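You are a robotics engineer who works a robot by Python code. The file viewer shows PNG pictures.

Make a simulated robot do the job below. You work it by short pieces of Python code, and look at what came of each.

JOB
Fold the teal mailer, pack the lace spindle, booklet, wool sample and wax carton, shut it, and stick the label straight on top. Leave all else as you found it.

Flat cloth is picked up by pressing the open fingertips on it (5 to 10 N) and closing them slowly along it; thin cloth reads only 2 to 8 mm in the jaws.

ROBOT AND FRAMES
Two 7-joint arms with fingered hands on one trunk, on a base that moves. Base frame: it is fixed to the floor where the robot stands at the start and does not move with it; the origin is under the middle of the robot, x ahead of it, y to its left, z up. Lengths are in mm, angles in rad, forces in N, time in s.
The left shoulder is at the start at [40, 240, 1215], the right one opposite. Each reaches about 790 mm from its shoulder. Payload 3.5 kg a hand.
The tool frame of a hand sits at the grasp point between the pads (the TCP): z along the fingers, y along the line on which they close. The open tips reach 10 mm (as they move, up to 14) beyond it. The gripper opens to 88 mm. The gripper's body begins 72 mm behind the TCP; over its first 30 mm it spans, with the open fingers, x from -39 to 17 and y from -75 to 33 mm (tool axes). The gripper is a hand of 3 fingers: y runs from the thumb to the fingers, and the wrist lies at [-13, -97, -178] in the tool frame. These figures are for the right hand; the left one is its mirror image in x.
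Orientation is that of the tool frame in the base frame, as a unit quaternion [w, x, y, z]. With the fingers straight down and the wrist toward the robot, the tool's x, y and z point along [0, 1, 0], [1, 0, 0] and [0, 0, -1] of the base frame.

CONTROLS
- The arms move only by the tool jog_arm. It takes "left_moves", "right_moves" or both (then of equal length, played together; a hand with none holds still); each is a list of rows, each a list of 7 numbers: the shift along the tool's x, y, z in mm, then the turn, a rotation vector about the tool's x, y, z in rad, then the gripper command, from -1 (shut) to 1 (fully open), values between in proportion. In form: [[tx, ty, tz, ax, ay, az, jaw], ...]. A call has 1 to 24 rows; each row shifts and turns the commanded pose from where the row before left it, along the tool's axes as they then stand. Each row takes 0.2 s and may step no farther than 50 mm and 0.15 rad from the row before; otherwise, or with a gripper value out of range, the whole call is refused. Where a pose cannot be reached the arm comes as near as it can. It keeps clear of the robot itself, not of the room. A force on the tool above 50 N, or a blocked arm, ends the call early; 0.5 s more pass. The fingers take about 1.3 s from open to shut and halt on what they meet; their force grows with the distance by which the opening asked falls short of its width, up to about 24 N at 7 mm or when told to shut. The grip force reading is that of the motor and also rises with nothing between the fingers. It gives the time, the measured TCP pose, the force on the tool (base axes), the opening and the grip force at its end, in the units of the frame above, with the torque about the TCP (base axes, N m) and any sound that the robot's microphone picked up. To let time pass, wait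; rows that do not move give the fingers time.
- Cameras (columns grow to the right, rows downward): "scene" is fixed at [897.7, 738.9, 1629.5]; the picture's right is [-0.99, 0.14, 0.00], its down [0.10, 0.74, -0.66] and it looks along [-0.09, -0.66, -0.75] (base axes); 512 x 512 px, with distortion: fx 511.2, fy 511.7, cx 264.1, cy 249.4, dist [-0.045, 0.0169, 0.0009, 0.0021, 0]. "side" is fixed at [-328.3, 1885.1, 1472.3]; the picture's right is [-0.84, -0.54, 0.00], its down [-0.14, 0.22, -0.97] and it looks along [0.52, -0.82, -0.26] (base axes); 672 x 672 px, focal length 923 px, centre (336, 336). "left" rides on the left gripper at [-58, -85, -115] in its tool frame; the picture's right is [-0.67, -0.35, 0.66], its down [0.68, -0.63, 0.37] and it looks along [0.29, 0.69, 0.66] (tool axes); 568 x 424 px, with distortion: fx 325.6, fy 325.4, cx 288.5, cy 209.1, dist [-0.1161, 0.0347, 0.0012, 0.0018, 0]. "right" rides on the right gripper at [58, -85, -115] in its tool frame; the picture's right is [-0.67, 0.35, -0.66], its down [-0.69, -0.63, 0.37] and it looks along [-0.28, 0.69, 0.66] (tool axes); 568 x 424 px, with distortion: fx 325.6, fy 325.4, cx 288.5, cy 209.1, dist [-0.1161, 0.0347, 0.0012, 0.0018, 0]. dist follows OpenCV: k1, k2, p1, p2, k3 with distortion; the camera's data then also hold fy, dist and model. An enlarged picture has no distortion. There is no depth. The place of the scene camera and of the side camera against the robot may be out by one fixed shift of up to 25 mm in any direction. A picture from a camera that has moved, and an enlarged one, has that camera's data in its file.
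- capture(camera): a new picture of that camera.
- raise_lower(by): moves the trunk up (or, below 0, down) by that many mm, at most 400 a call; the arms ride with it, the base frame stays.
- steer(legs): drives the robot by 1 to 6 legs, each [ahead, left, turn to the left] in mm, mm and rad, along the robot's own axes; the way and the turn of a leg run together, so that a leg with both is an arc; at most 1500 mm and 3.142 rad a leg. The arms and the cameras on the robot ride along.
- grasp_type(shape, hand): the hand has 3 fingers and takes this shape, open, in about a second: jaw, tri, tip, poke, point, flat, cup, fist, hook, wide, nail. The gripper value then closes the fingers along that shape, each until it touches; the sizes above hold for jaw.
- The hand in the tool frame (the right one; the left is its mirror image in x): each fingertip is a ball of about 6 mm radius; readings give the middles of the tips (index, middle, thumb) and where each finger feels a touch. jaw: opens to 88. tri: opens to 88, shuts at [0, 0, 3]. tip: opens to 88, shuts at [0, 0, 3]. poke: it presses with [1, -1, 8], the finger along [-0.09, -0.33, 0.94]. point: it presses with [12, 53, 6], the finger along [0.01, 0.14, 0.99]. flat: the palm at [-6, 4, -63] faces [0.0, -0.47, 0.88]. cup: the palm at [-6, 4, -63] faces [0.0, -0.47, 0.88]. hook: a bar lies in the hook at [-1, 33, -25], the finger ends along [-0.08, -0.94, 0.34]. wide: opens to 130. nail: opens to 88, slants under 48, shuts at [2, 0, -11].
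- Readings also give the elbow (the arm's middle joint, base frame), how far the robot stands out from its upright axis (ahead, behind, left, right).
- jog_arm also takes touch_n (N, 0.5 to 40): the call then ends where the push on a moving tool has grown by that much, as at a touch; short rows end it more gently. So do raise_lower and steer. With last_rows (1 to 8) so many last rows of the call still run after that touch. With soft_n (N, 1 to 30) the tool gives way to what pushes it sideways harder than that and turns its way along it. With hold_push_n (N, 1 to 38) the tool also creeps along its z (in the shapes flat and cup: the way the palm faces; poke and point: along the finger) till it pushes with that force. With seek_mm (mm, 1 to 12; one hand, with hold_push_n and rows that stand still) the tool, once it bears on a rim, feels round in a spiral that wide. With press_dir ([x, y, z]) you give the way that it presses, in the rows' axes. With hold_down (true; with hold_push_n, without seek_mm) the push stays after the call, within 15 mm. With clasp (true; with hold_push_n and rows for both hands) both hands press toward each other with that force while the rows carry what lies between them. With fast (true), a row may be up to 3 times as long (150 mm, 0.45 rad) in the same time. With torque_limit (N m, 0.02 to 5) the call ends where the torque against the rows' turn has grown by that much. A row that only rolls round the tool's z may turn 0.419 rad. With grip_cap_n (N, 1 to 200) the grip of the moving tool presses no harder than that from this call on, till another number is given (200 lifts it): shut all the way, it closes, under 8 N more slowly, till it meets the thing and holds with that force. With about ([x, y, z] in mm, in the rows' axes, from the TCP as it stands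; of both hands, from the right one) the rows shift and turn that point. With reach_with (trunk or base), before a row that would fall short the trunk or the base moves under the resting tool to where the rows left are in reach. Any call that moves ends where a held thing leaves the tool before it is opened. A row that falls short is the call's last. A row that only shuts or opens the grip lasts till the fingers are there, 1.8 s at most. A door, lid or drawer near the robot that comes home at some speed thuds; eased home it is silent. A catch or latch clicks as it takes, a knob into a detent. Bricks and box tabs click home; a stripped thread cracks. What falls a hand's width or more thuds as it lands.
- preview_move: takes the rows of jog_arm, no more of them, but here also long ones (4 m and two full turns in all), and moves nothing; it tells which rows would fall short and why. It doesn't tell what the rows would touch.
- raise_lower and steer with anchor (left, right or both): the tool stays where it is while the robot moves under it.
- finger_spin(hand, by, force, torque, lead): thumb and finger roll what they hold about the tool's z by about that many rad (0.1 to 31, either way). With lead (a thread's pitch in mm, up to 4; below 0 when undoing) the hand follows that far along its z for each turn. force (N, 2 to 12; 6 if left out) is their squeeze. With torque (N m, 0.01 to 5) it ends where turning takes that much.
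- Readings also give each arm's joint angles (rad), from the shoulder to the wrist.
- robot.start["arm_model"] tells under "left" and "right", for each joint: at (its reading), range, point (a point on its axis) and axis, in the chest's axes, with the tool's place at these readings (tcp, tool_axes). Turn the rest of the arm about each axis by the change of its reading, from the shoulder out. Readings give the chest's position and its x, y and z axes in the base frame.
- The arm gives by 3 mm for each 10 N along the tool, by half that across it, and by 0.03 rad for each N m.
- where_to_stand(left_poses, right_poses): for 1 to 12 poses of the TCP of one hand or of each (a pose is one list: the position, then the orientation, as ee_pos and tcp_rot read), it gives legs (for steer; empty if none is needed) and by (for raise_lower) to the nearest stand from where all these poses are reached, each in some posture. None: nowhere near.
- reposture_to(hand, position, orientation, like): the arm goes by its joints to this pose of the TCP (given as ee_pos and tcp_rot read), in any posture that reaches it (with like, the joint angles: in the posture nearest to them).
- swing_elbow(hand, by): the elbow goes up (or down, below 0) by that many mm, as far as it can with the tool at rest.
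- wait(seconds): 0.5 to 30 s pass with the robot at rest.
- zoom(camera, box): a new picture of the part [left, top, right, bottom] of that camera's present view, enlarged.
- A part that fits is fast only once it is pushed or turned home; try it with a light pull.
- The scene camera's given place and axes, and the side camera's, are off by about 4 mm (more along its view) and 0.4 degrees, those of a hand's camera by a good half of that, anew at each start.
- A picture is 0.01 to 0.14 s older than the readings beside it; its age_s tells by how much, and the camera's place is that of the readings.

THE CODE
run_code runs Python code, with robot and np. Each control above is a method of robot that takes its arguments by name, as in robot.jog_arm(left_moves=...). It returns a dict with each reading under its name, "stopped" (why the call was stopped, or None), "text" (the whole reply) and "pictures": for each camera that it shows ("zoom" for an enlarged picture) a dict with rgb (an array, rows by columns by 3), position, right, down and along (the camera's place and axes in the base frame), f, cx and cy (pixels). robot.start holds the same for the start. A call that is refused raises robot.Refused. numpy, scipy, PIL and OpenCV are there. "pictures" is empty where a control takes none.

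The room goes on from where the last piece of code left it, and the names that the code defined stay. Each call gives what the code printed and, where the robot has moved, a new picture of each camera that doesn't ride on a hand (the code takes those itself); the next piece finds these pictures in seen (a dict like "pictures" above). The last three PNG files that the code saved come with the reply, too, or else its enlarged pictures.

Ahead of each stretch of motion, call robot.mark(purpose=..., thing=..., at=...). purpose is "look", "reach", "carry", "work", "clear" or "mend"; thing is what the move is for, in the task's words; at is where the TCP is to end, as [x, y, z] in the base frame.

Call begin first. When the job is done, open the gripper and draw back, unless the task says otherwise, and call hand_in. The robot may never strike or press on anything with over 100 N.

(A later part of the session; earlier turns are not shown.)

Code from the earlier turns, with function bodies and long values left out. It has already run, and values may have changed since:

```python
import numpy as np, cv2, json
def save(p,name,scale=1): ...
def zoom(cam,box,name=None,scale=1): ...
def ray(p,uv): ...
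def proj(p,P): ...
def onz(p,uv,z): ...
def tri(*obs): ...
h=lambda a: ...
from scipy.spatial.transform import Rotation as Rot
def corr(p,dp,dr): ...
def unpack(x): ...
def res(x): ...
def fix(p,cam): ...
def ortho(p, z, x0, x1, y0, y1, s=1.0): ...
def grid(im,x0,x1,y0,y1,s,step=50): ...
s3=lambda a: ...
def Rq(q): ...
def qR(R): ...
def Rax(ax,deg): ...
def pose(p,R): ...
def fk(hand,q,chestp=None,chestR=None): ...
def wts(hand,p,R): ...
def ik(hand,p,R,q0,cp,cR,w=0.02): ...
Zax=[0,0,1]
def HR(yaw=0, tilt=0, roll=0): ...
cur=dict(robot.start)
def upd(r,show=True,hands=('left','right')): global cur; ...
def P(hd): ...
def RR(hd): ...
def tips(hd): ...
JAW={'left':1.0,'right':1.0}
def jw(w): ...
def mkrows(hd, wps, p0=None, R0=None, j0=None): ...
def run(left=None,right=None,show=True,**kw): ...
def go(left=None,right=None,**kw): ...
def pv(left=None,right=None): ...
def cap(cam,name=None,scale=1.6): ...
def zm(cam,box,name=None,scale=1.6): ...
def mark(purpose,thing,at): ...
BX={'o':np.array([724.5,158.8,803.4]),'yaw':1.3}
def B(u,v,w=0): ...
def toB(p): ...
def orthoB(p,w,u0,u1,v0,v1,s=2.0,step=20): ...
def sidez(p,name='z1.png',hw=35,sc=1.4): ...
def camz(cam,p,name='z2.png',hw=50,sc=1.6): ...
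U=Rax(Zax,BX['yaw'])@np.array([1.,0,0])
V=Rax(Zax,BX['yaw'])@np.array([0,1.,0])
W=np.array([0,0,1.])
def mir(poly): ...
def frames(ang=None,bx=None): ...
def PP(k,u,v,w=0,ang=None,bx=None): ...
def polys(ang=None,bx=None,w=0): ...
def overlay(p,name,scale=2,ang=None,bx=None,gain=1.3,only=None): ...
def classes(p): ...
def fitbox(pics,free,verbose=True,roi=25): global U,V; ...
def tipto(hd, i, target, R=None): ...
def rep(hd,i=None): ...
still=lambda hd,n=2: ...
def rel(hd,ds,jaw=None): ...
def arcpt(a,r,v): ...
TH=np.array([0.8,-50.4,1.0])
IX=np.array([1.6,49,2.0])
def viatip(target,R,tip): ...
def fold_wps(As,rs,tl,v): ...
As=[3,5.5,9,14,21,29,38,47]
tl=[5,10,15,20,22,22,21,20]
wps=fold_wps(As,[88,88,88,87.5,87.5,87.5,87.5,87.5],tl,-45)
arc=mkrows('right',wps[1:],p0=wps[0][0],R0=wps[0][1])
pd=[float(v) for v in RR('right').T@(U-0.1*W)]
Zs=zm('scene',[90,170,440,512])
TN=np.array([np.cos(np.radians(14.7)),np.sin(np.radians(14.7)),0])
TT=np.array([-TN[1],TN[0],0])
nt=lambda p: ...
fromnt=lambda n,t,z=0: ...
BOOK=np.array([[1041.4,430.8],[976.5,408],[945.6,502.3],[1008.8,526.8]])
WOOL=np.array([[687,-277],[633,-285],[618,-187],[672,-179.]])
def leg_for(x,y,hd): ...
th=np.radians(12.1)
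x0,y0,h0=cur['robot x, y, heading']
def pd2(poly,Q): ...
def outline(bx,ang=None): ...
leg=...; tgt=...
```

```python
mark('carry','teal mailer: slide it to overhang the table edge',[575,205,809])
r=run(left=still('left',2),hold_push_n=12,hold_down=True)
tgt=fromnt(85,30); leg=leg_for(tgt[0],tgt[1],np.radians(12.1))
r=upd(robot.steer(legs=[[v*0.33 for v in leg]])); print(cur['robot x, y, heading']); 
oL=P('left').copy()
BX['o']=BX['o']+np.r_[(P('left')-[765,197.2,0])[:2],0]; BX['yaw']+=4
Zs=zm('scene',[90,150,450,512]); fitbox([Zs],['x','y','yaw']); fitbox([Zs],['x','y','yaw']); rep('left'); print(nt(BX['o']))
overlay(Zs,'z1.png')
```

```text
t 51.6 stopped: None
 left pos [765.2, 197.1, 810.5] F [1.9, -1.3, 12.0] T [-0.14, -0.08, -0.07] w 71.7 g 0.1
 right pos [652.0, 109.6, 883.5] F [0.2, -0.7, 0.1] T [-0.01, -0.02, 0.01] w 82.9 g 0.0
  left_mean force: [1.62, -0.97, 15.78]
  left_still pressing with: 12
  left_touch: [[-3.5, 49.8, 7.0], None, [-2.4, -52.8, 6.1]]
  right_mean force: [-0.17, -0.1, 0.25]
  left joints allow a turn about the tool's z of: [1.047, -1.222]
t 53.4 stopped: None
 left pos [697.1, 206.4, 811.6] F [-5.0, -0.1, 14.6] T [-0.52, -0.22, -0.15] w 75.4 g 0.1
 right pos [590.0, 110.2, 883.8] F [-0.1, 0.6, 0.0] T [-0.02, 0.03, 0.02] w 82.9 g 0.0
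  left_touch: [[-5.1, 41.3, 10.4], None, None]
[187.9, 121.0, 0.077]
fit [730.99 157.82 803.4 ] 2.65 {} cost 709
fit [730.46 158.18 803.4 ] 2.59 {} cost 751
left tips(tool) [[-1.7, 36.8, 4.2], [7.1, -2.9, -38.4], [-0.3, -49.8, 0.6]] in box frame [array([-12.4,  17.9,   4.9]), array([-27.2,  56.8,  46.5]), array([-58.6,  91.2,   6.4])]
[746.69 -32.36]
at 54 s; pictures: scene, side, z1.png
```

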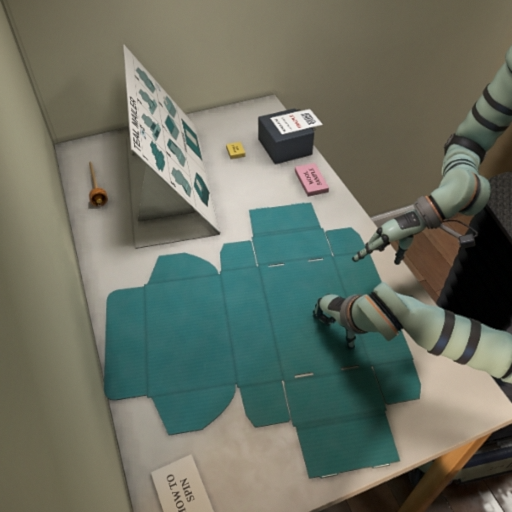

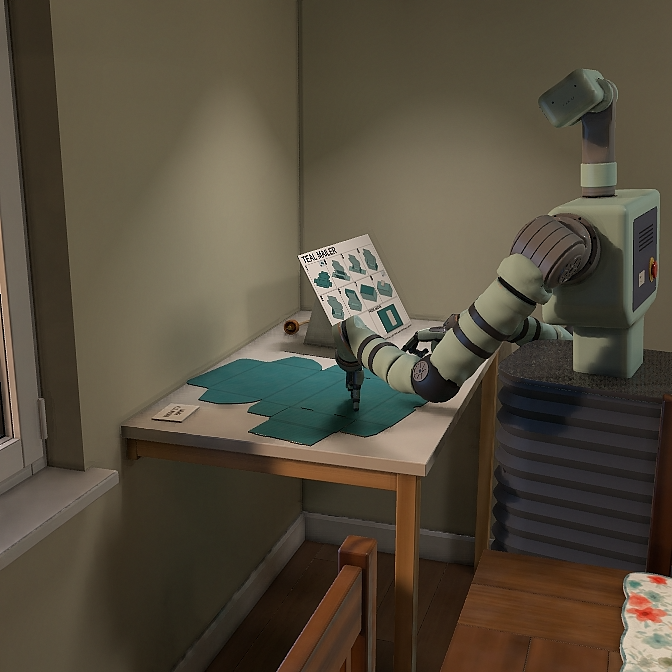

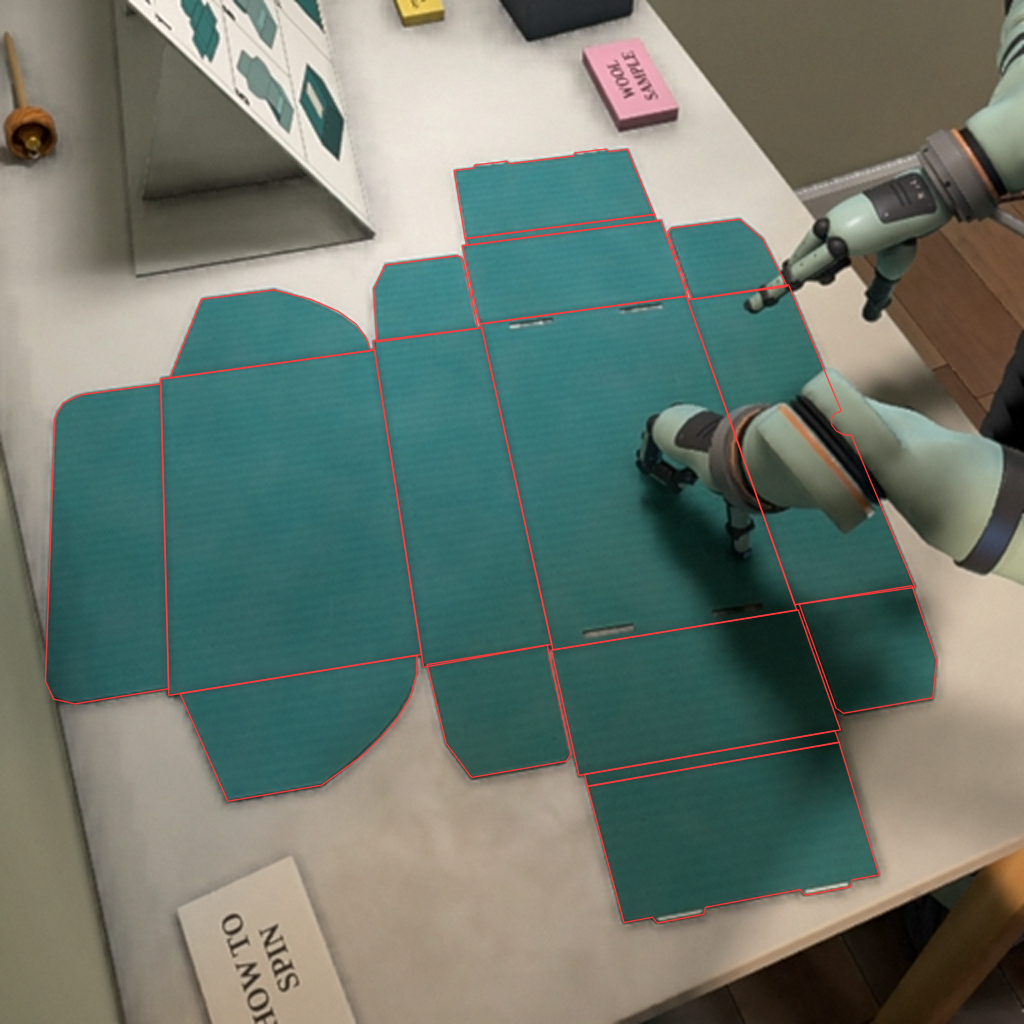

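```python
IXL=np.array([-1.3,48.6,2.3]); THL=np.array([0.6,-50.6,0.7])
RLd=HR(-5,-5); RRd=HR(8,-5)
tl_=B(89,245,10); tr_=B(94,-224,10)
mark('reach','teal mailer: wing edges',viatip(tr_,RRd,IX))
Lw=[(P('left')+W*14,None,1.0,-2),(viatip(tl_+W*22,RLd,IXL),RLd,1.0,-7),(viatip(tl_,RLd,IXL),RLd,1.0,-2)]
Rw=[(viatip(tr_+W*22,RRd,IX),RRd,1.0,-9),(viatip(tr_,RRd,IX),RRd,1.0,-2)]
pv(Lw,Rw)
r=go(Lw,Rw)
r=go(left=[(P('left')-[0,0,12],None,None,2)],touch_n=2.0,show=False)
r=go(right=[(P('right')-[0,0,12],None,None,2)],touch_n=2.0); rep('left'); rep('right')
a=camz('left',tips('left')[0],'z1.png'); b=camz('right',tips('right')[0],'z2.png')
```

```text
11 rows: every row is in reach
left fingertips at the last pose, as now bent (base frame): [[807.0, 409.0, 813.0], [762.0, 420.0, 858.0], [711.0, 417.0, 823.0]]
right fingertips at the last pose, as now bent (base frame): [[836.0, -62.0, 813.0], [790.0, -77.0, 859.0], [739.0, -75.0, 822.0]]
t 57.4 stopped: None
 left pos [760.4, 412.4, 817.5] F [0.2, -0.1, 0.1] T [0.01, 0.0, 0.01] w 82.3 g 0.2
 right pos [788.5, -69.9, 819.0] F [0.1, -0.2, 0.1] T [0.01, 0.01, 0.0] w 82.9 g 0.1
  left joints allow a turn about the tool's z of: [1.047, -1.571]
  right joints allow a turn about the tool's z of: [1.571, -1.222]
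t 61.2 stopped: stopped in row 6 (right hand): the force on the tool changed by as much as was asked; the commanded pose now lies on the row's line, as far along as the tool got
 left pos [762.3, 412.8, 813.1] F [1.8, 0.1, 2.3] T [-0.01, -0.13, 0.04] w 75.0 g 0.0
 right pos [788.2, -68.8, 810.8] F [-0.3, -0.2, 1.5] T [0.01, -0.05, -0.01] w 82.1 g 0.1
  left_touch: [[-2.7, 40.5, 10.1], None, None]
  right_touch: [[-0.2, 50.2, 7.0], None, None]
  right joints allow a turn about the tool's z of: [1.571, -1.047]
  stopped in row 6 (right hand): the force on the tool changed by as much as was asked; the commanded pose now lies on the row's line, as far along as the tool got
left tips(tool) [[-1.5, 38.0, 5.1], [7.1, -2.9, -38.4], [-0.3, -49.8, 0.6]] in box frame [array([ 80.3, 246.7,   1.7]), array([ 44.3, 260. ,  48.2]), array([ -6. , 258.9,  12.9])]
right tips(tool) [[1.0, 49.4, 2.2], [-8.1, -3.2, -39.9], [1.3, -50.2, 1.1]] in box frame [array([  96.1, -223.6,    1. ]), array([  48.4, -237.5,   47.4]), array([  -2.6, -232.9,   10.6])]
at 63 s; pictures: scene, side, z1.png, z2.png
```

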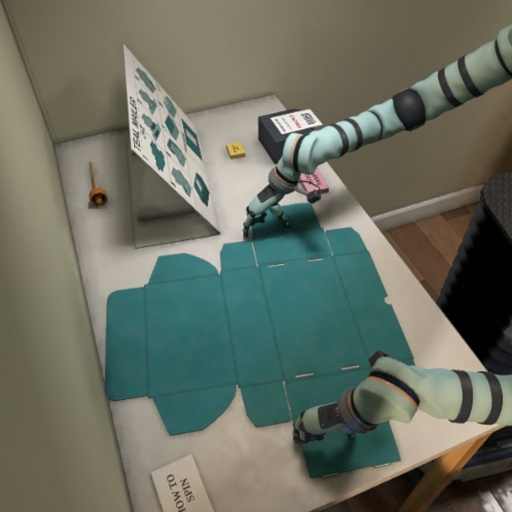

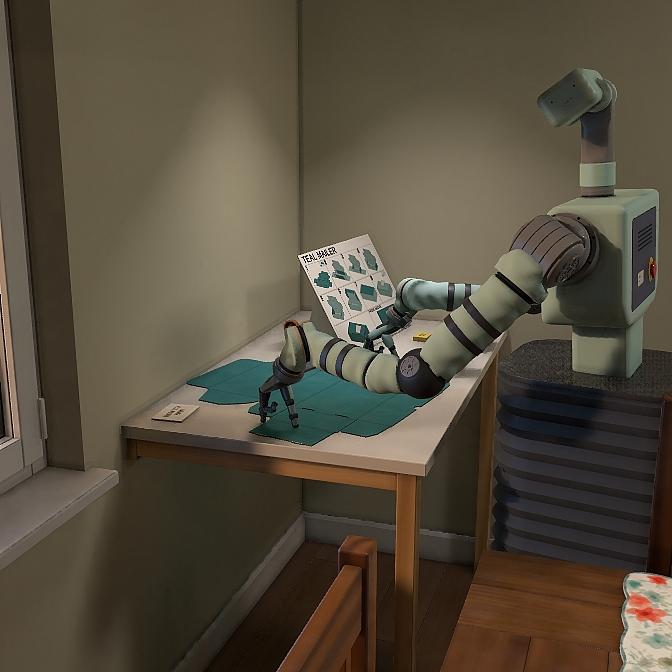

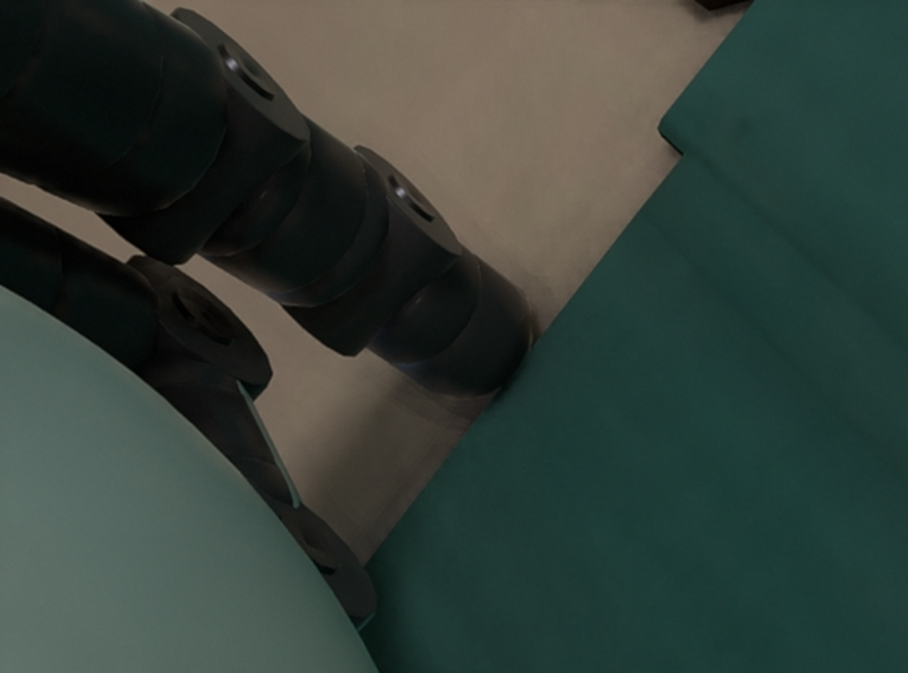

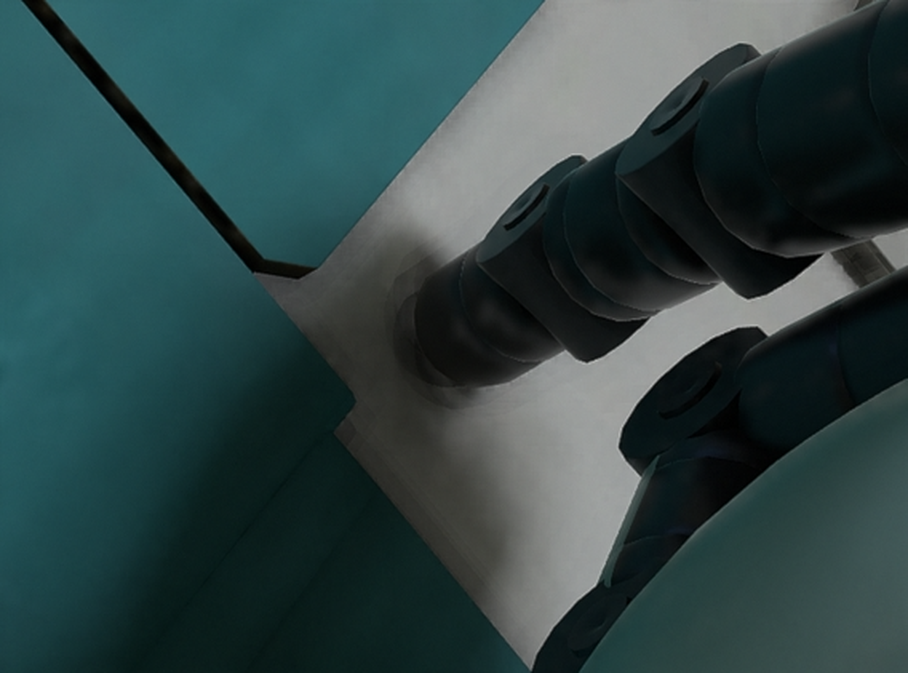

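```python
mark('carry','teal mailer: slide it to overhang the table edge',[700,-25,811])
r=run(left=rel('left',[np.zeros(3)]*2),right=rel('right',[-U*4+V*3-W*0.3,-U*4+V*3]),show=False)
t0L,t0R=tips('left')[0],tips('right')[0]
def follow(aL,aR,bL,bR):
    d0=aL-aR; d1=bL-bR
    da=np.degrees(np.arctan2(d1[1],d1[0])-np.arctan2(d0[1],d0[0]))
    o=BX['o']; n=bR+Rax(Zax,da)@(o-aR); n[2]=o[2]; BX['o']=n; BX['yaw']+=da
tgt=fromnt(85,30); leg=leg_for(tgt[0],tgt[1],np.radians(12.1)); print(leg)
r=upd(robot.steer(legs=[leg])); print(cur['robot x, y, heading'])
follow(t0L,t0R,tips('left')[0],tips('right')[0])
Zs=zm('scene',[130,140,500,512]); fitbox([Zs],['x','y','yaw']); fitbox([Zs],['x','y','yaw']); rep('left'); rep('right'); print(nt(BX['o']))
overlay(Zs,'z1.png')
```

```text
[-122.5358994763458, -53.52470822511846, 0.13418483949131388]
t 66.0 stopped: None
 left pos [602.4, 416.2, 813.1] F [0.3, -0.4, 2.9] T [0.03, -0.14, 0.0] w 80.2 g 0.1
 right pos [687.2, -51.7, 811.5] F [-3.1, -2.3, 6.1] T [0.08, -0.25, 0.01] w 80.0 g 0.0
  left_touch: [[0.0, 49.0, 5.9], None, None]
  right_touch: [[2.7, 43.2, 8.5], None, None]
[77.2, 46.8, 0.211]
fit [623.73 174.49 803.4 ] 4.02 {} cost 2897
fit [623.78 174.37 803.4 ] 4.03 {} cost 2897
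left tips(tool) [[-0.9, 47.7, 1.3], [7.1, -2.9, -38.4], [-0.3, -49.8, 0.6]] in box frame [array([ 43.1, 240.8,   4.8]), array([ -4.1, 249.8,  48.2]), array([-54. , 243.5,  12.9])]
right tips(tool) [[-0.3, 38.3, 4.4], [-8.1, -3.2, -39.9], [0.8, -50.0, 0.8]] in box frame [array([  84.4, -222.4,    0.7]), array([  49. , -237.9,   48.1]), array([  -1.6, -239.6,   11.2])]
[647.61  10.38]
at 66 s; pictures: scene, side, z1.png
```

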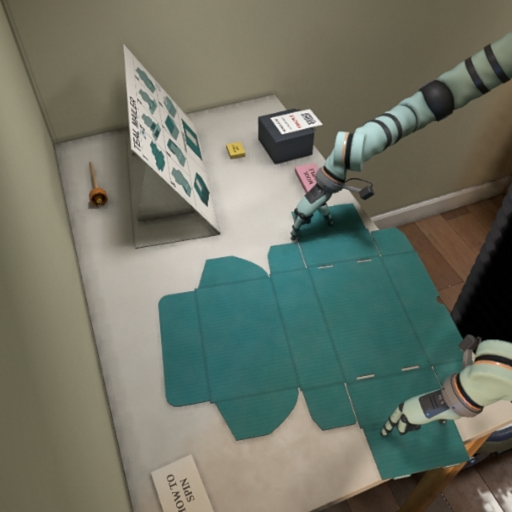

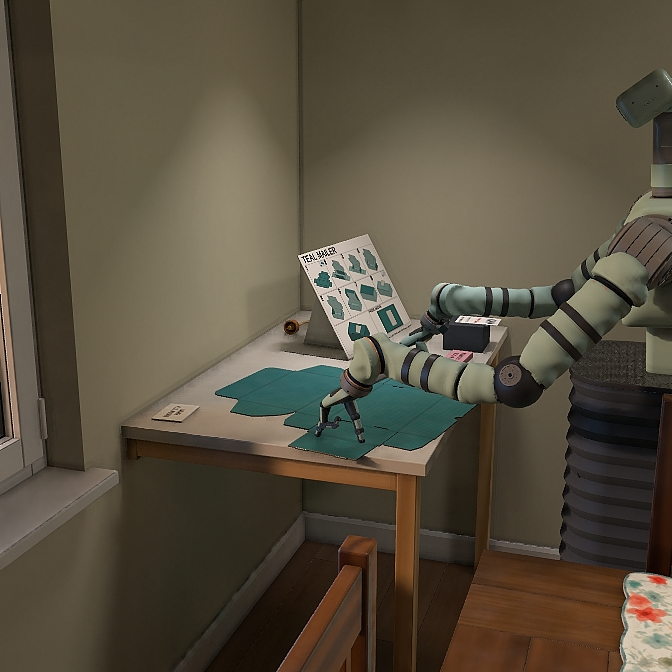

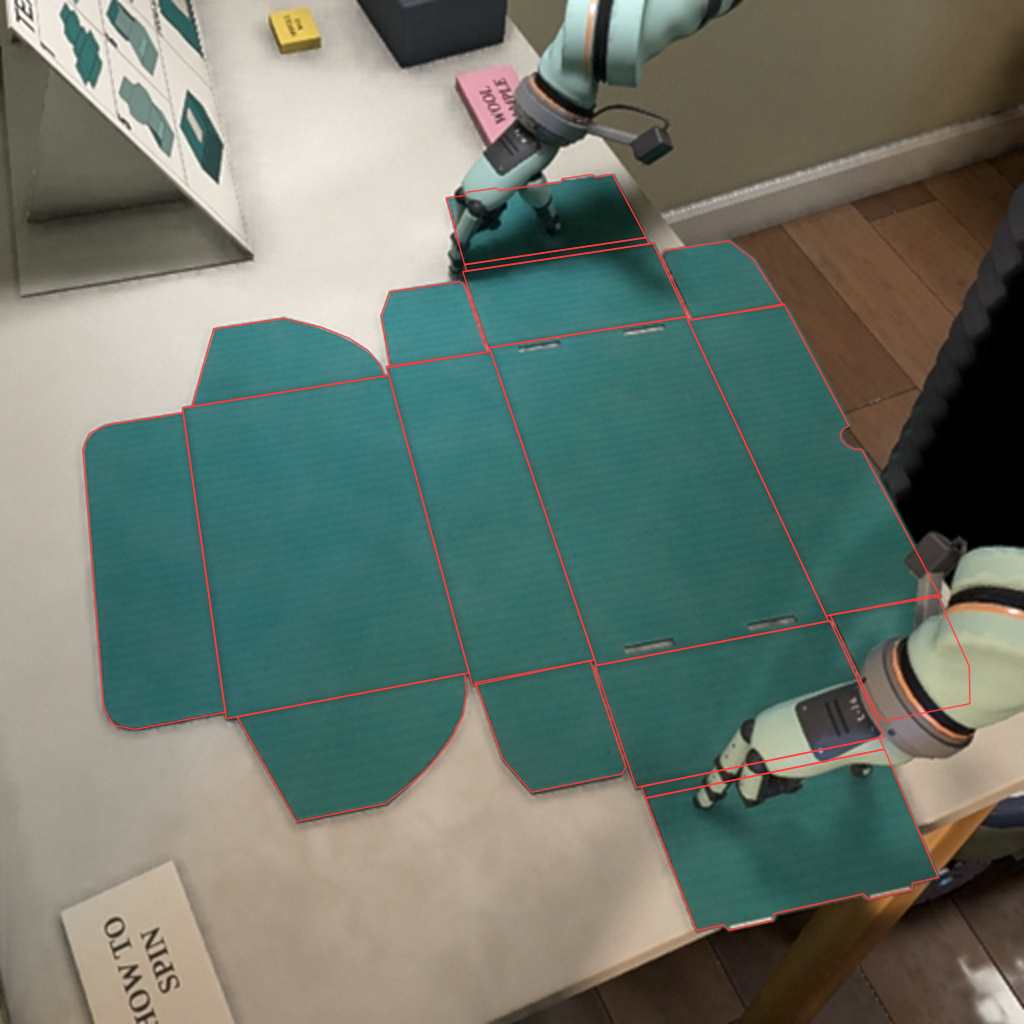

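```python
RLd=HR(5,-5)
tl_=B(89,248,9)
mark('mend','teal mailer: left wing edge',viatip(tl_,RLd,IXL))
Lw=[(P('left')+W*7+U*5,None,1.0,-1),(viatip(tl_+W*5+U*2,RLd,IXL),RLd,1.0,-3),(viatip(tl_,RLd,IXL),RLd,1.0,-1)]
r=go(Lw,show=False); rep('left')
r=go(left=[(P('left')-[0,0,12]-U*2,None,None,2)],touch_n=2.0); rep('left'); rep('right')
a=camz('left',tips('left')[0],'z1.png'); b=camz('right',tips('right')[0],'z2.png')
```

```text
left tips(tool) [[0.0, 49.9, 0.0], [7.1, -2.9, -38.4], [-0.3, -49.8, 0.6]] in box frame [array([ 91.9, 248.2,  11. ]), array([ 42.7, 254.4,  54. ]), array([ -7.4, 246.3,  19.4])]
t 70.1 stopped: stopped in row 7 (left hand): the force on the tool changed by as much as was asked; the commanded pose now lies on the row's line, as far along as the tool got
 left pos [647.3, 426.3, 811.2] F [-0.4, 1.2, 0.8] T [0.04, -0.06, -0.02] w 82.2 g 0.1
 right pos [687.2, -51.5, 811.9] F [-0.4, -0.1, 1.0] T [0.0, 0.02, 0.0] w 81.5 g 0.0
  left_touch: [[-1.0, 50.1, 5.5], None, None]
  left joints allow a turn about the tool's z of: [0.524, -1.047]
  stopped in row 7 (left hand): the force on the tool changed by as much as was asked; the commanded pose now lies on the row's line, as far along as the tool got
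left tips(tool) [[-0.4, 49.2, 2.4], [7.1, -2.9, -38.4], [-0.3, -49.8, 0.6]] in box frame [array([ 90. , 250. ,   1.2]), array([ 41.5, 256.7,  46.3]), array([ -8.5, 248.6,  11.5])]
right tips(tool) [[1.0, 47.7, 2.1], [-8.1, -3.2, -39.9], [0.8, -50.0, 0.8]] in box frame [array([  93.5, -218.9,    2.7]), array([  49. , -237.8,   48.5]), array([  -1.6, -239.4,   11.6])]
at 72 s; pictures: scene, side, z1.png, z2.png
```

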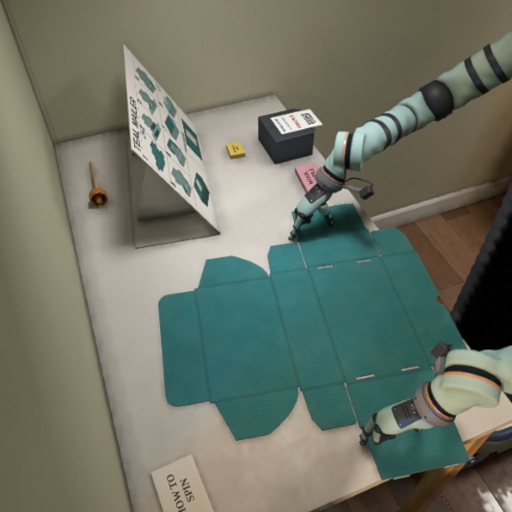

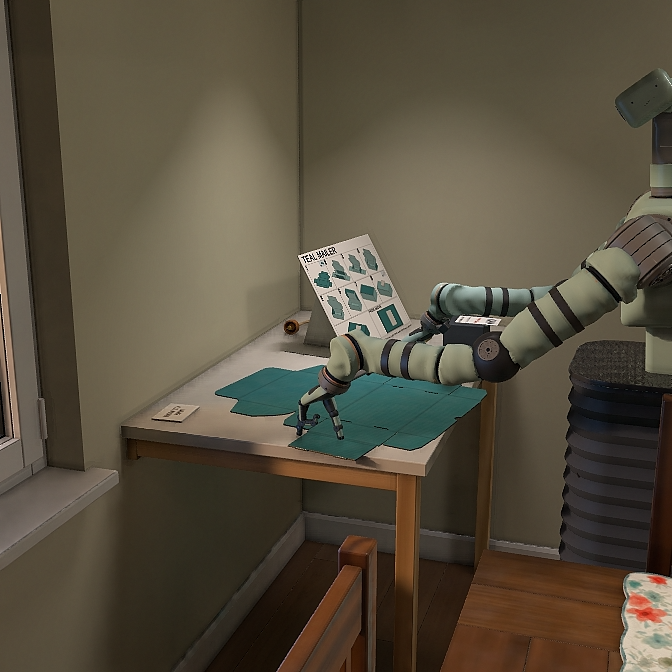

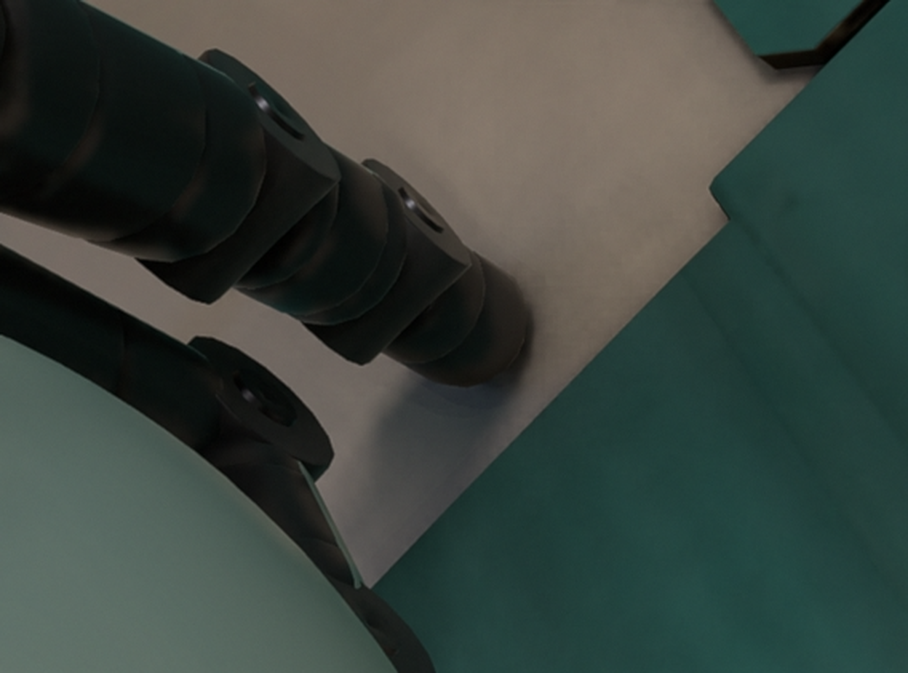

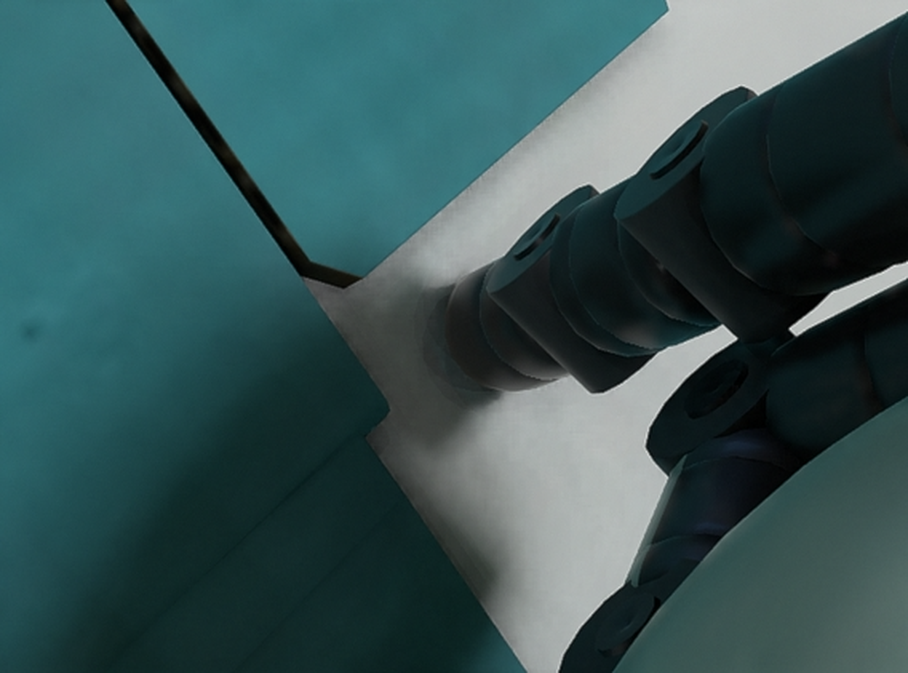

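```python
n0,t0=nt(BX['o']); y0_=BX['yaw']
def bxs(s): return {'o':fromnt(n0+(556-n0)*s,t0+(142-t0)*s,BX['o'][2]),'yaw':y0_+(14.7-y0_)*s}
def Bb(bx,u,v,w=0): return bx['o']+Rax(Zax,bx['yaw'])@np.array([u,v,w],float)
ss=[0,0.04,0.11,0.2,0.3,0.4,0.5,0.6,0.7,0.8,0.89,0.96,1]
tl0=toB(tips('left')[0]); tr0=toB(tips('right')[0])
PL=[tips('left')[0]]+[Bb(bxs(s),83.5,tl0[1],tl0[2]-1.0) for s in ss]
PR=[tips('right')[0]]+[Bb(bxs(s),87.7,-217.2,tr0[2]-1.0) for s in ss]
mark('carry','teal mailer: slide it to overhang the table edge',P('right')+PR[-1]-PR[0])
r=run(rel('left',np.diff(PL,axis=0)),rel('right',np.diff(PR,axis=0)))
BX.update(bxs(1))
Zs=zm('scene',[142,142,512,512]); fitbox([Zs],['x','y','yaw']); fitbox([Zs],['x','y','yaw']); rep('left'); rep('right'); print(nt(BX['o']))
overlay(Zs,'z1.png')
```

```text
t 74.9 stopped: None
 left pos [468.2, 535.0, 810.2] F [0.6, -1.3, -0.3] T [0.0, -0.02, -0.01] w 80.5 g 0.2
 right pos [596.1, 77.8, 811.6] F [-1.3, -0.1, 2.9] T [0.05, -0.14, 0.0] w 88.0 g 0.0
  right_touch: [[1.9, 51.7, 4.9], None, None]
  left joints allow a turn about the tool's z of: [1.571, -2.618]
  right joints allow a turn about the tool's z of: [1.047, -1.92]
fit [505.07 271.12 803.4 ] 15.43 {} cost 547
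fit [505.07 271.12 803.4 ] 15.43 {} cost 547
left tips(tool) [[-0.4, 49.2, 2.4], [7.1, -2.9, -38.4], [-0.3, -49.8, 0.6]] in box frame [array([ 82.6, 254.8,   0.2]), array([ 36.4, 271.1,  45.3]), array([-14.2, 273. ,  10.5])]
right tips(tool) [[-0.1, 49.4, 1.8], [-8.1, -3.2, -39.9], [0.8, -50.0, 0.8]] in box frame [array([  85.5, -210.4,    2.8]), array([  36.1, -218.7,   48.2]), array([ -13.6, -210.1,   11. ])]
[557.34 134.08]
at 75 s; pictures: scene, side, z1.png
```

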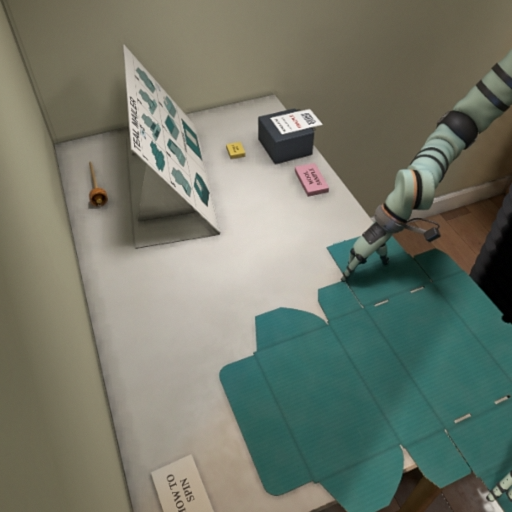

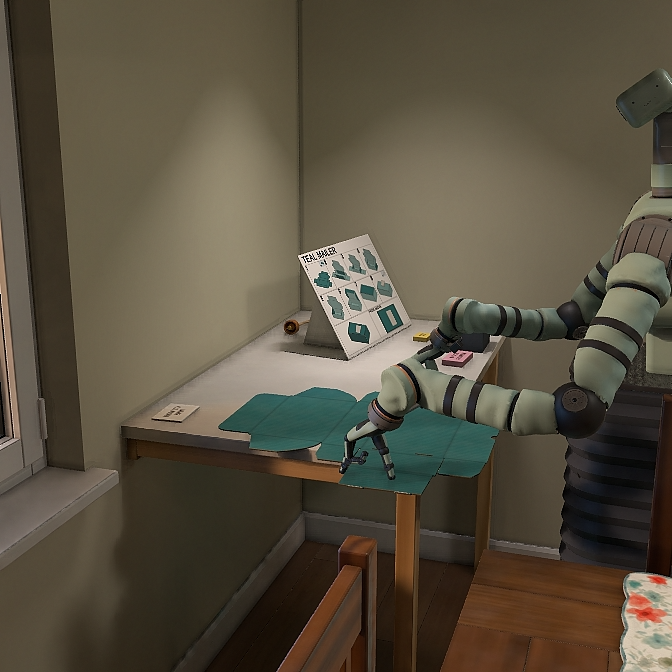

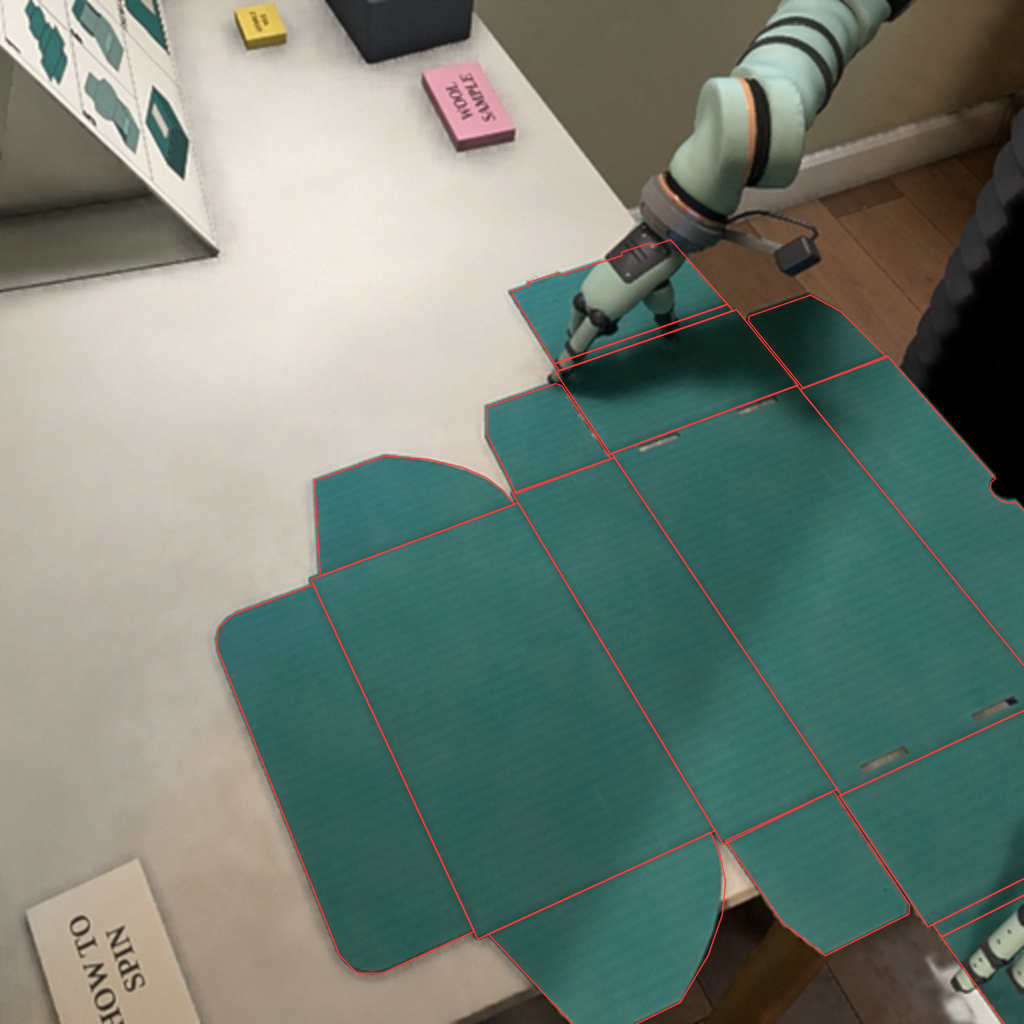

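```python
def Bv(u,v,w): return Rax(Zax,BX['yaw'])@np.array([u,v,w],float)
def ZY(z,y):
    z=np.array(z,float); z/=np.linalg.norm(z); y=np.array(y,float); y=y-z*(y@z); y/=np.linalg.norm(y)
    return np.c_[np.cross(y,z),y,z]
def chest(): return np.array(cur['chest position']),np.array(cur['chest axes']).T
def ikpath(hd,poses,dz=0,verbose=True):
    cp_,cR_=chest(); q=np.array(cur[hd+'_joint angles']); out=[]
    for p,R in poses:
        q,e,a,pts=ik(hd,np.array(p,float),R,q,cp_+[0,0,dz],cR_,0.005)
        if verbose: print(toB(p).round(),'err',round(e,1),round(a,1),q,'elb',toB(pts[3]).round(),'wr',toB(pts[5]).round(),'sw',round(np.linalg.norm(pts[5]-pts[1])))
        out.append(q)
    return out
FIL=np.array([2,49.5,2.4])   # middle of the two left finger tips, jaw open
FIR=np.array([-2,49.5,2.0])
for zz,yy in [((0.55,-0.77,-0.3),(0.6,0,-0.8)),((0.65,-0.7,-0.28),(0.3,0,-0.95)),((0.55,-0.77,-0.3),(0.3,0,-0.95))]:
    Rf=ZY(Bv(*zz),Bv(*yy)); print(np.round(Rax(Zax,-BX['yaw'])@Rf,2).T)
    tipsP=[B(228,215,-18),B(245,176,-20)]+[B(81.5+163*np.cos(np.radians(a)),155,163*np.sin(np.radians(a))) for a in (30,60,90,120)]
    ikpath('left',[(viatip(t_,Rf,FIL),Rf) for t_ in tipsP])
Rh=HR(BX['yaw']+20,14)
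ikpath('right',[(B(10,-25,0),Rh)])
```

```text
[[-0.76 -0.32 -0.57]
 [ 0.34  0.54 -0.77]
 [ 0.55 -0.78 -0.3 ]]
[211. 191.  22.] err 0.0 0.0 [ 0.72  0.38  0.23  0.71  1.05 -0.96  1.6 ] elb [-204.  216.  210.] wr [ 70. 272. 142.] sw 570
[228. 152.  20.] err 0.0 0.0 [ 0.8   0.33  0.2   0.61  0.99 -0.87  1.61] elb [-186.  194.  222.] wr [ 87. 233. 140.] sw 577
[206. 131. 121.] err 0.0 0.0 [ 0.67  0.3   0.2   1.22  0.92 -1.34  2.11] elb [-218.  198.  191.] wr [ 64. 212. 242.] sw 514
[146. 131. 181.] err 0.0 0.0 [ 0.54  0.31  0.21  1.65  1.04 -1.68  2.39] elb [-250.  211.  169.] wr [  5. 212. 302.] sw 442
[ 65. 131. 203.] err 0.0 0.0 [ 0.36  0.33  0.21  2.02  1.19 -1.9   2.61] elb [-302.  228.  146.] wr [-77. 212. 323.] sw 361
[-17. 131. 181.] err 0.0 0.0 [ 0.1   0.28  0.22  2.29  1.2  -1.91  2.61] elb [-383.  228.  123.] wr [-158.  212.  302.] sw 297
[[-0.76 -0.61 -0.24]
 [-0.    0.37 -0.93]
 [ 0.65 -0.7  -0.28]]
[228. 200.  29.] err 0.0 0.0 [ 0.96  0.46  0.15  0.31  1.17 -1.03  1.92] elb [-155.  215.  274.] wr [103. 281. 166.] sw 589
[245. 161.  27.] err 4.6 0.8 [ 1.07  0.34  0.78  0.19  0.53 -0.96  1.84] elb [-141.  190.  289.] wr [114. 239. 166.] sw 590
[223. 140. 129.] err 0.0 0.0 [ 0.98  0.04  0.89  1.05  0.53 -1.67  2.23] elb [-167.  113.  239.] wr [ 97. 221. 266.] sw 536
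[163. 140. 188.] err 0.0 0.0 [ 1.   -0.16  1.02  1.52  0.6  -2.12  2.36] elb [-182.   59.  235.] wr [ 38. 221. 325.] sw 465
[ 82. 140. 210.] err 0.0 0.0 [ 1.06 -0.35  1.19  1.93  0.69 -2.49  2.39] elb [-201.    4.  244.] wr [-44. 221. 347.] sw 382
[  0. 140. 188.] err 0.9 0.3 [ 0.68 -0.38  0.92  2.22  1.25 -2.84  2.84] elb [-269.   20.  176.] wr [-126.  220.  324.] sw 313
[[-0.83 -0.49 -0.26]
 [ 0.06  0.4  -0.92]
 [ 0.55 -0.78 -0.3 ]]
[226. 198.  29.] err 5.3 1.1 [ 1.06  0.41  1.02  0.19  0.42 -1.1   1.65] elb [-146.  215.  291.] wr [104. 287. 170.] sw 590
[243. 159.  27.] err 10.2 2.0 [ 1.13  0.33  1.45  0.2  -0.06 -1.02  1.64] elb [-141.  193.  291.] wr [114. 245. 169.] sw 590
[220. 138. 128.] err 0.0 0.0 [ 1.31 -0.02  1.63  0.98 -0.03 -1.61  1.72] elb [-133.   78.  309.] wr [106. 232. 267.] sw 545
[161. 138. 188.] err 0.0 0.0 [ 1.47 -0.2   1.75  1.47  0.   -1.94  1.7 ] elb [-143.   15.  340.] wr [ 46. 232. 327.] sw 474
[ 79. 138. 210.] err 0.0 0.0 [ 1.58 -0.33  1.87  1.89  0.06 -2.19  1.63] elb [-160.  -27.  359.] wr [-35. 232. 349.] sw 392
[ -2. 138. 188.] err 0.0 0.0 [ 1.68 -0.38  2.1   2.18  0.09 -2.26  1.39] elb [-171.  -47.  373.] wr [-117.  232.  327.] sw 323
[ 10. -25.   0.] err 0.0 0.0 [ 0.62  0.04 -0.92  1.36  0.14 -1.11  1.14] elb [-281. -318.  159.] wr [-114.  -84.  149.] sw 493
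at 75 s; pictures: none, as the robot has not moved
```

```python
Rf=ZY(Bv(0.55,-0.77,-0.3),Bv(0.6,0,-0.8))
Rh=HR(BX['yaw']+20,14); POKE=np.array([1,-1,8.])
pAb=viatip(B(205,232,30),Rf,FIL); pH=viatip(B(8,-20,30),Rh,POKE)
Rmid=RR('left')@Rot.from_rotvec(Rot.from_matrix(RR('left').T@Rf).as_rotvec()*0.15).as_matrix()
Lw=[(P('left')+W*30+U*12,Rmid,1.0,-2),(pAb,Rf,1.0,-11)]
Rw=[(P('right')+W*25+U*5,None,1.0,-2),(pH,Rh,1.0,-11)]
print(np.degrees(np.linalg.norm(Rot.from_matrix(RR('left').T@Rf).as_rotvec())))
rows=mkrows('left',Lw); print(max(np.linalg.norm(r_[3:6]) for r_ in rows))
pv(Lw,Rw)
```

```text
116.97024602450612
0.15775350290873852
13 rows: every row is in reach
left fingertips at the last pose, as now bent (base frame): [[643.0, 552.0, 835.0], [598.0, 541.0, 883.0], [624.0, 491.0, 911.0]]
right fingertips at the last pose, as now bent (base frame): [[552.0, 274.0, 847.0], [513.0, 236.0, 879.0], [479.0, 222.0, 828.0]]
at 78 s; pictures: scene, side
```

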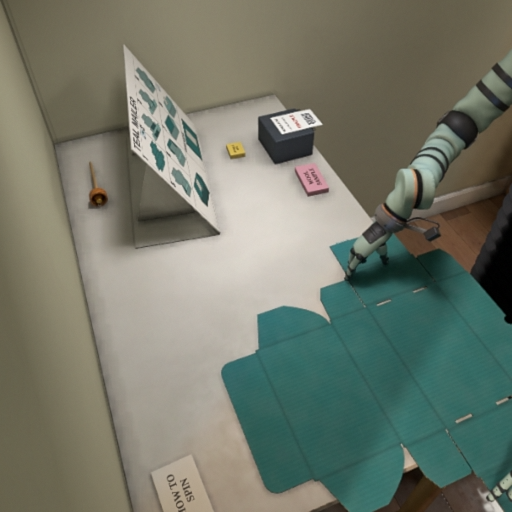

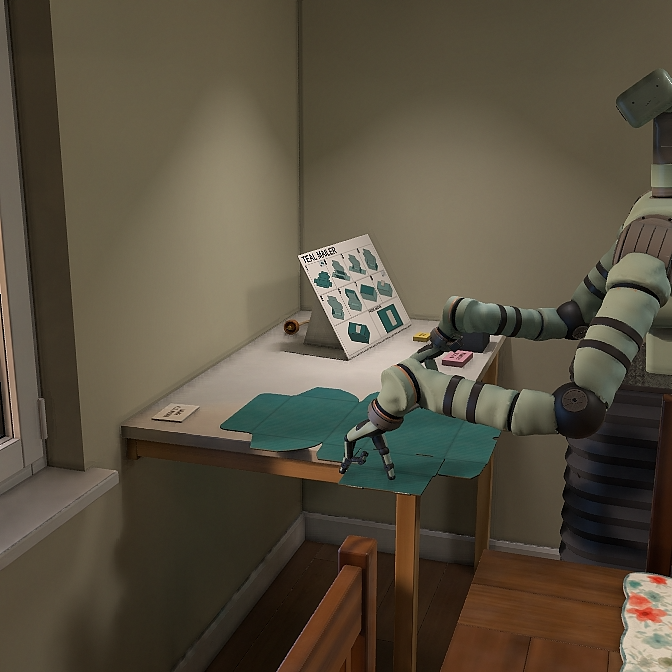

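```python
def mkrows(hd,wps,p0=None,R0=None,j0=None):
    p=P(hd) if p0 is None else np.array(p0,float); R=RR(hd) if R0 is None else R0; j=JAW[hd] if j0 is None else j0
    rows=[]
    for w in wps:
        p1=p if w[0] is None else np.array(w[0],float); R1=R if w[1] is None else w[1]
        j1=j if len(w)<3 or w[2] is None else w[2]; step=w[3] if len(w)>3 else 35
        rv=Rot.from_matrix(R.T@R1).as_rotvec(); dist=np.linalg.norm(p1-p)
        n=int(np.ceil(dist/step-1e-6)) if step>0 else int(-step)
        n=max(1,n,int(np.ceil(np.linalg.norm(rv)/0.147)),int(np.ceil(dist/49)))
        d=(p1-p)/n; dR=Rot.from_rotvec(rv/n).as_matrix()
        for i in range(n):
            rows.append([float(v) for v in R.T@d]+[float(v) for v in rv/n]+[float(np.clip(j+(j1-j)*(i+1)/n,-1,1))])
            R=R@dR
        p=p1; R=R1; j=j1
    return rows
def shape(hd,s):
    r=upd(robot.grasp_type(shape=s,hand=hd),False); JAW[hd]=1.0; print(hd,s,cur[hd+'_fingertips'],r['stopped'])
Rmid=RR('left')@Rot.from_rotvec(Rot.from_matrix(RR('left').T@Rf).as_rotvec()*0.12).as_matrix()
Lw=[(P('left')+W*30+U*12,Rmid,1.0,-2),(pAb,Rf,1.0,-13)]
Rw=[(P('right')+W*25+U*5,None,1.0,-2),(pH,Rh,1.0,-13)]
mark('reach','teal mailer lid flap',pAb)
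r=go(Lw,Rw)
shape('right','poke'); shape('left','jaw')
Zs=zm('scene',[142,142,512,512]); fitbox([Zs],['x','y','yaw']); print(nt(BX['o']))
pl=cap('left'); overlay(pl,'l.png',1.6)
pr=cap('right'); overlay(pr,'r.png',1.6)
rep('left'); rep('right')
```

```text
t 82.1 stopped: None
 left pos [633.3, 523.1, 873.7] F [0.1, 0.2, 0.0] T [-0.02, -0.05, -0.02] w 80.4 g 0.1
 right pos [518.5, 251.7, 840.5] F [-0.5, 1.0, 0.3] T [0.0, -0.02, -0.04] w 83.0 g 0.1
  left joints allow a turn about the tool's z of: [0.698, -0.698]
  right joints allow a turn about the tool's z of: [0.524, -1.047]
right poke [[1.2, 7.3, 3.5], [-7.9, -2.9, -35.1], [10.1, 1.9, -32.1]] None
left jaw [[-4.4, 49.8, 1.9], [9.8, 42.6, 4.3], [-0.3, -49.8, 0.6]] None
fit [500.02 271.9  803.4 ] 14.45 {} cost 1156
[552.65 136.11]
left tips(tool) [[-4.4, 49.8, 1.9], [9.8, 42.6, 4.3], [-0.3, -49.8, 0.6]] in box frame [array([212.6, 237.6,  33.9]), array([200.9, 227. ,  30.7]), array([175.9, 182.3, 108.4])]
right tips(tool) [[1.6, -0.4, 2.5], [-7.6, -2.9, -40.1], [5.0, -2.1, -33.8]] in box frame [array([ 12.5, -22.6,  34.5]), array([  4.1, -35.8,  75.2]), array([  1.7, -23.2,  69.3])]
at 88 s; pictures: scene, side, l.png, r.png
```

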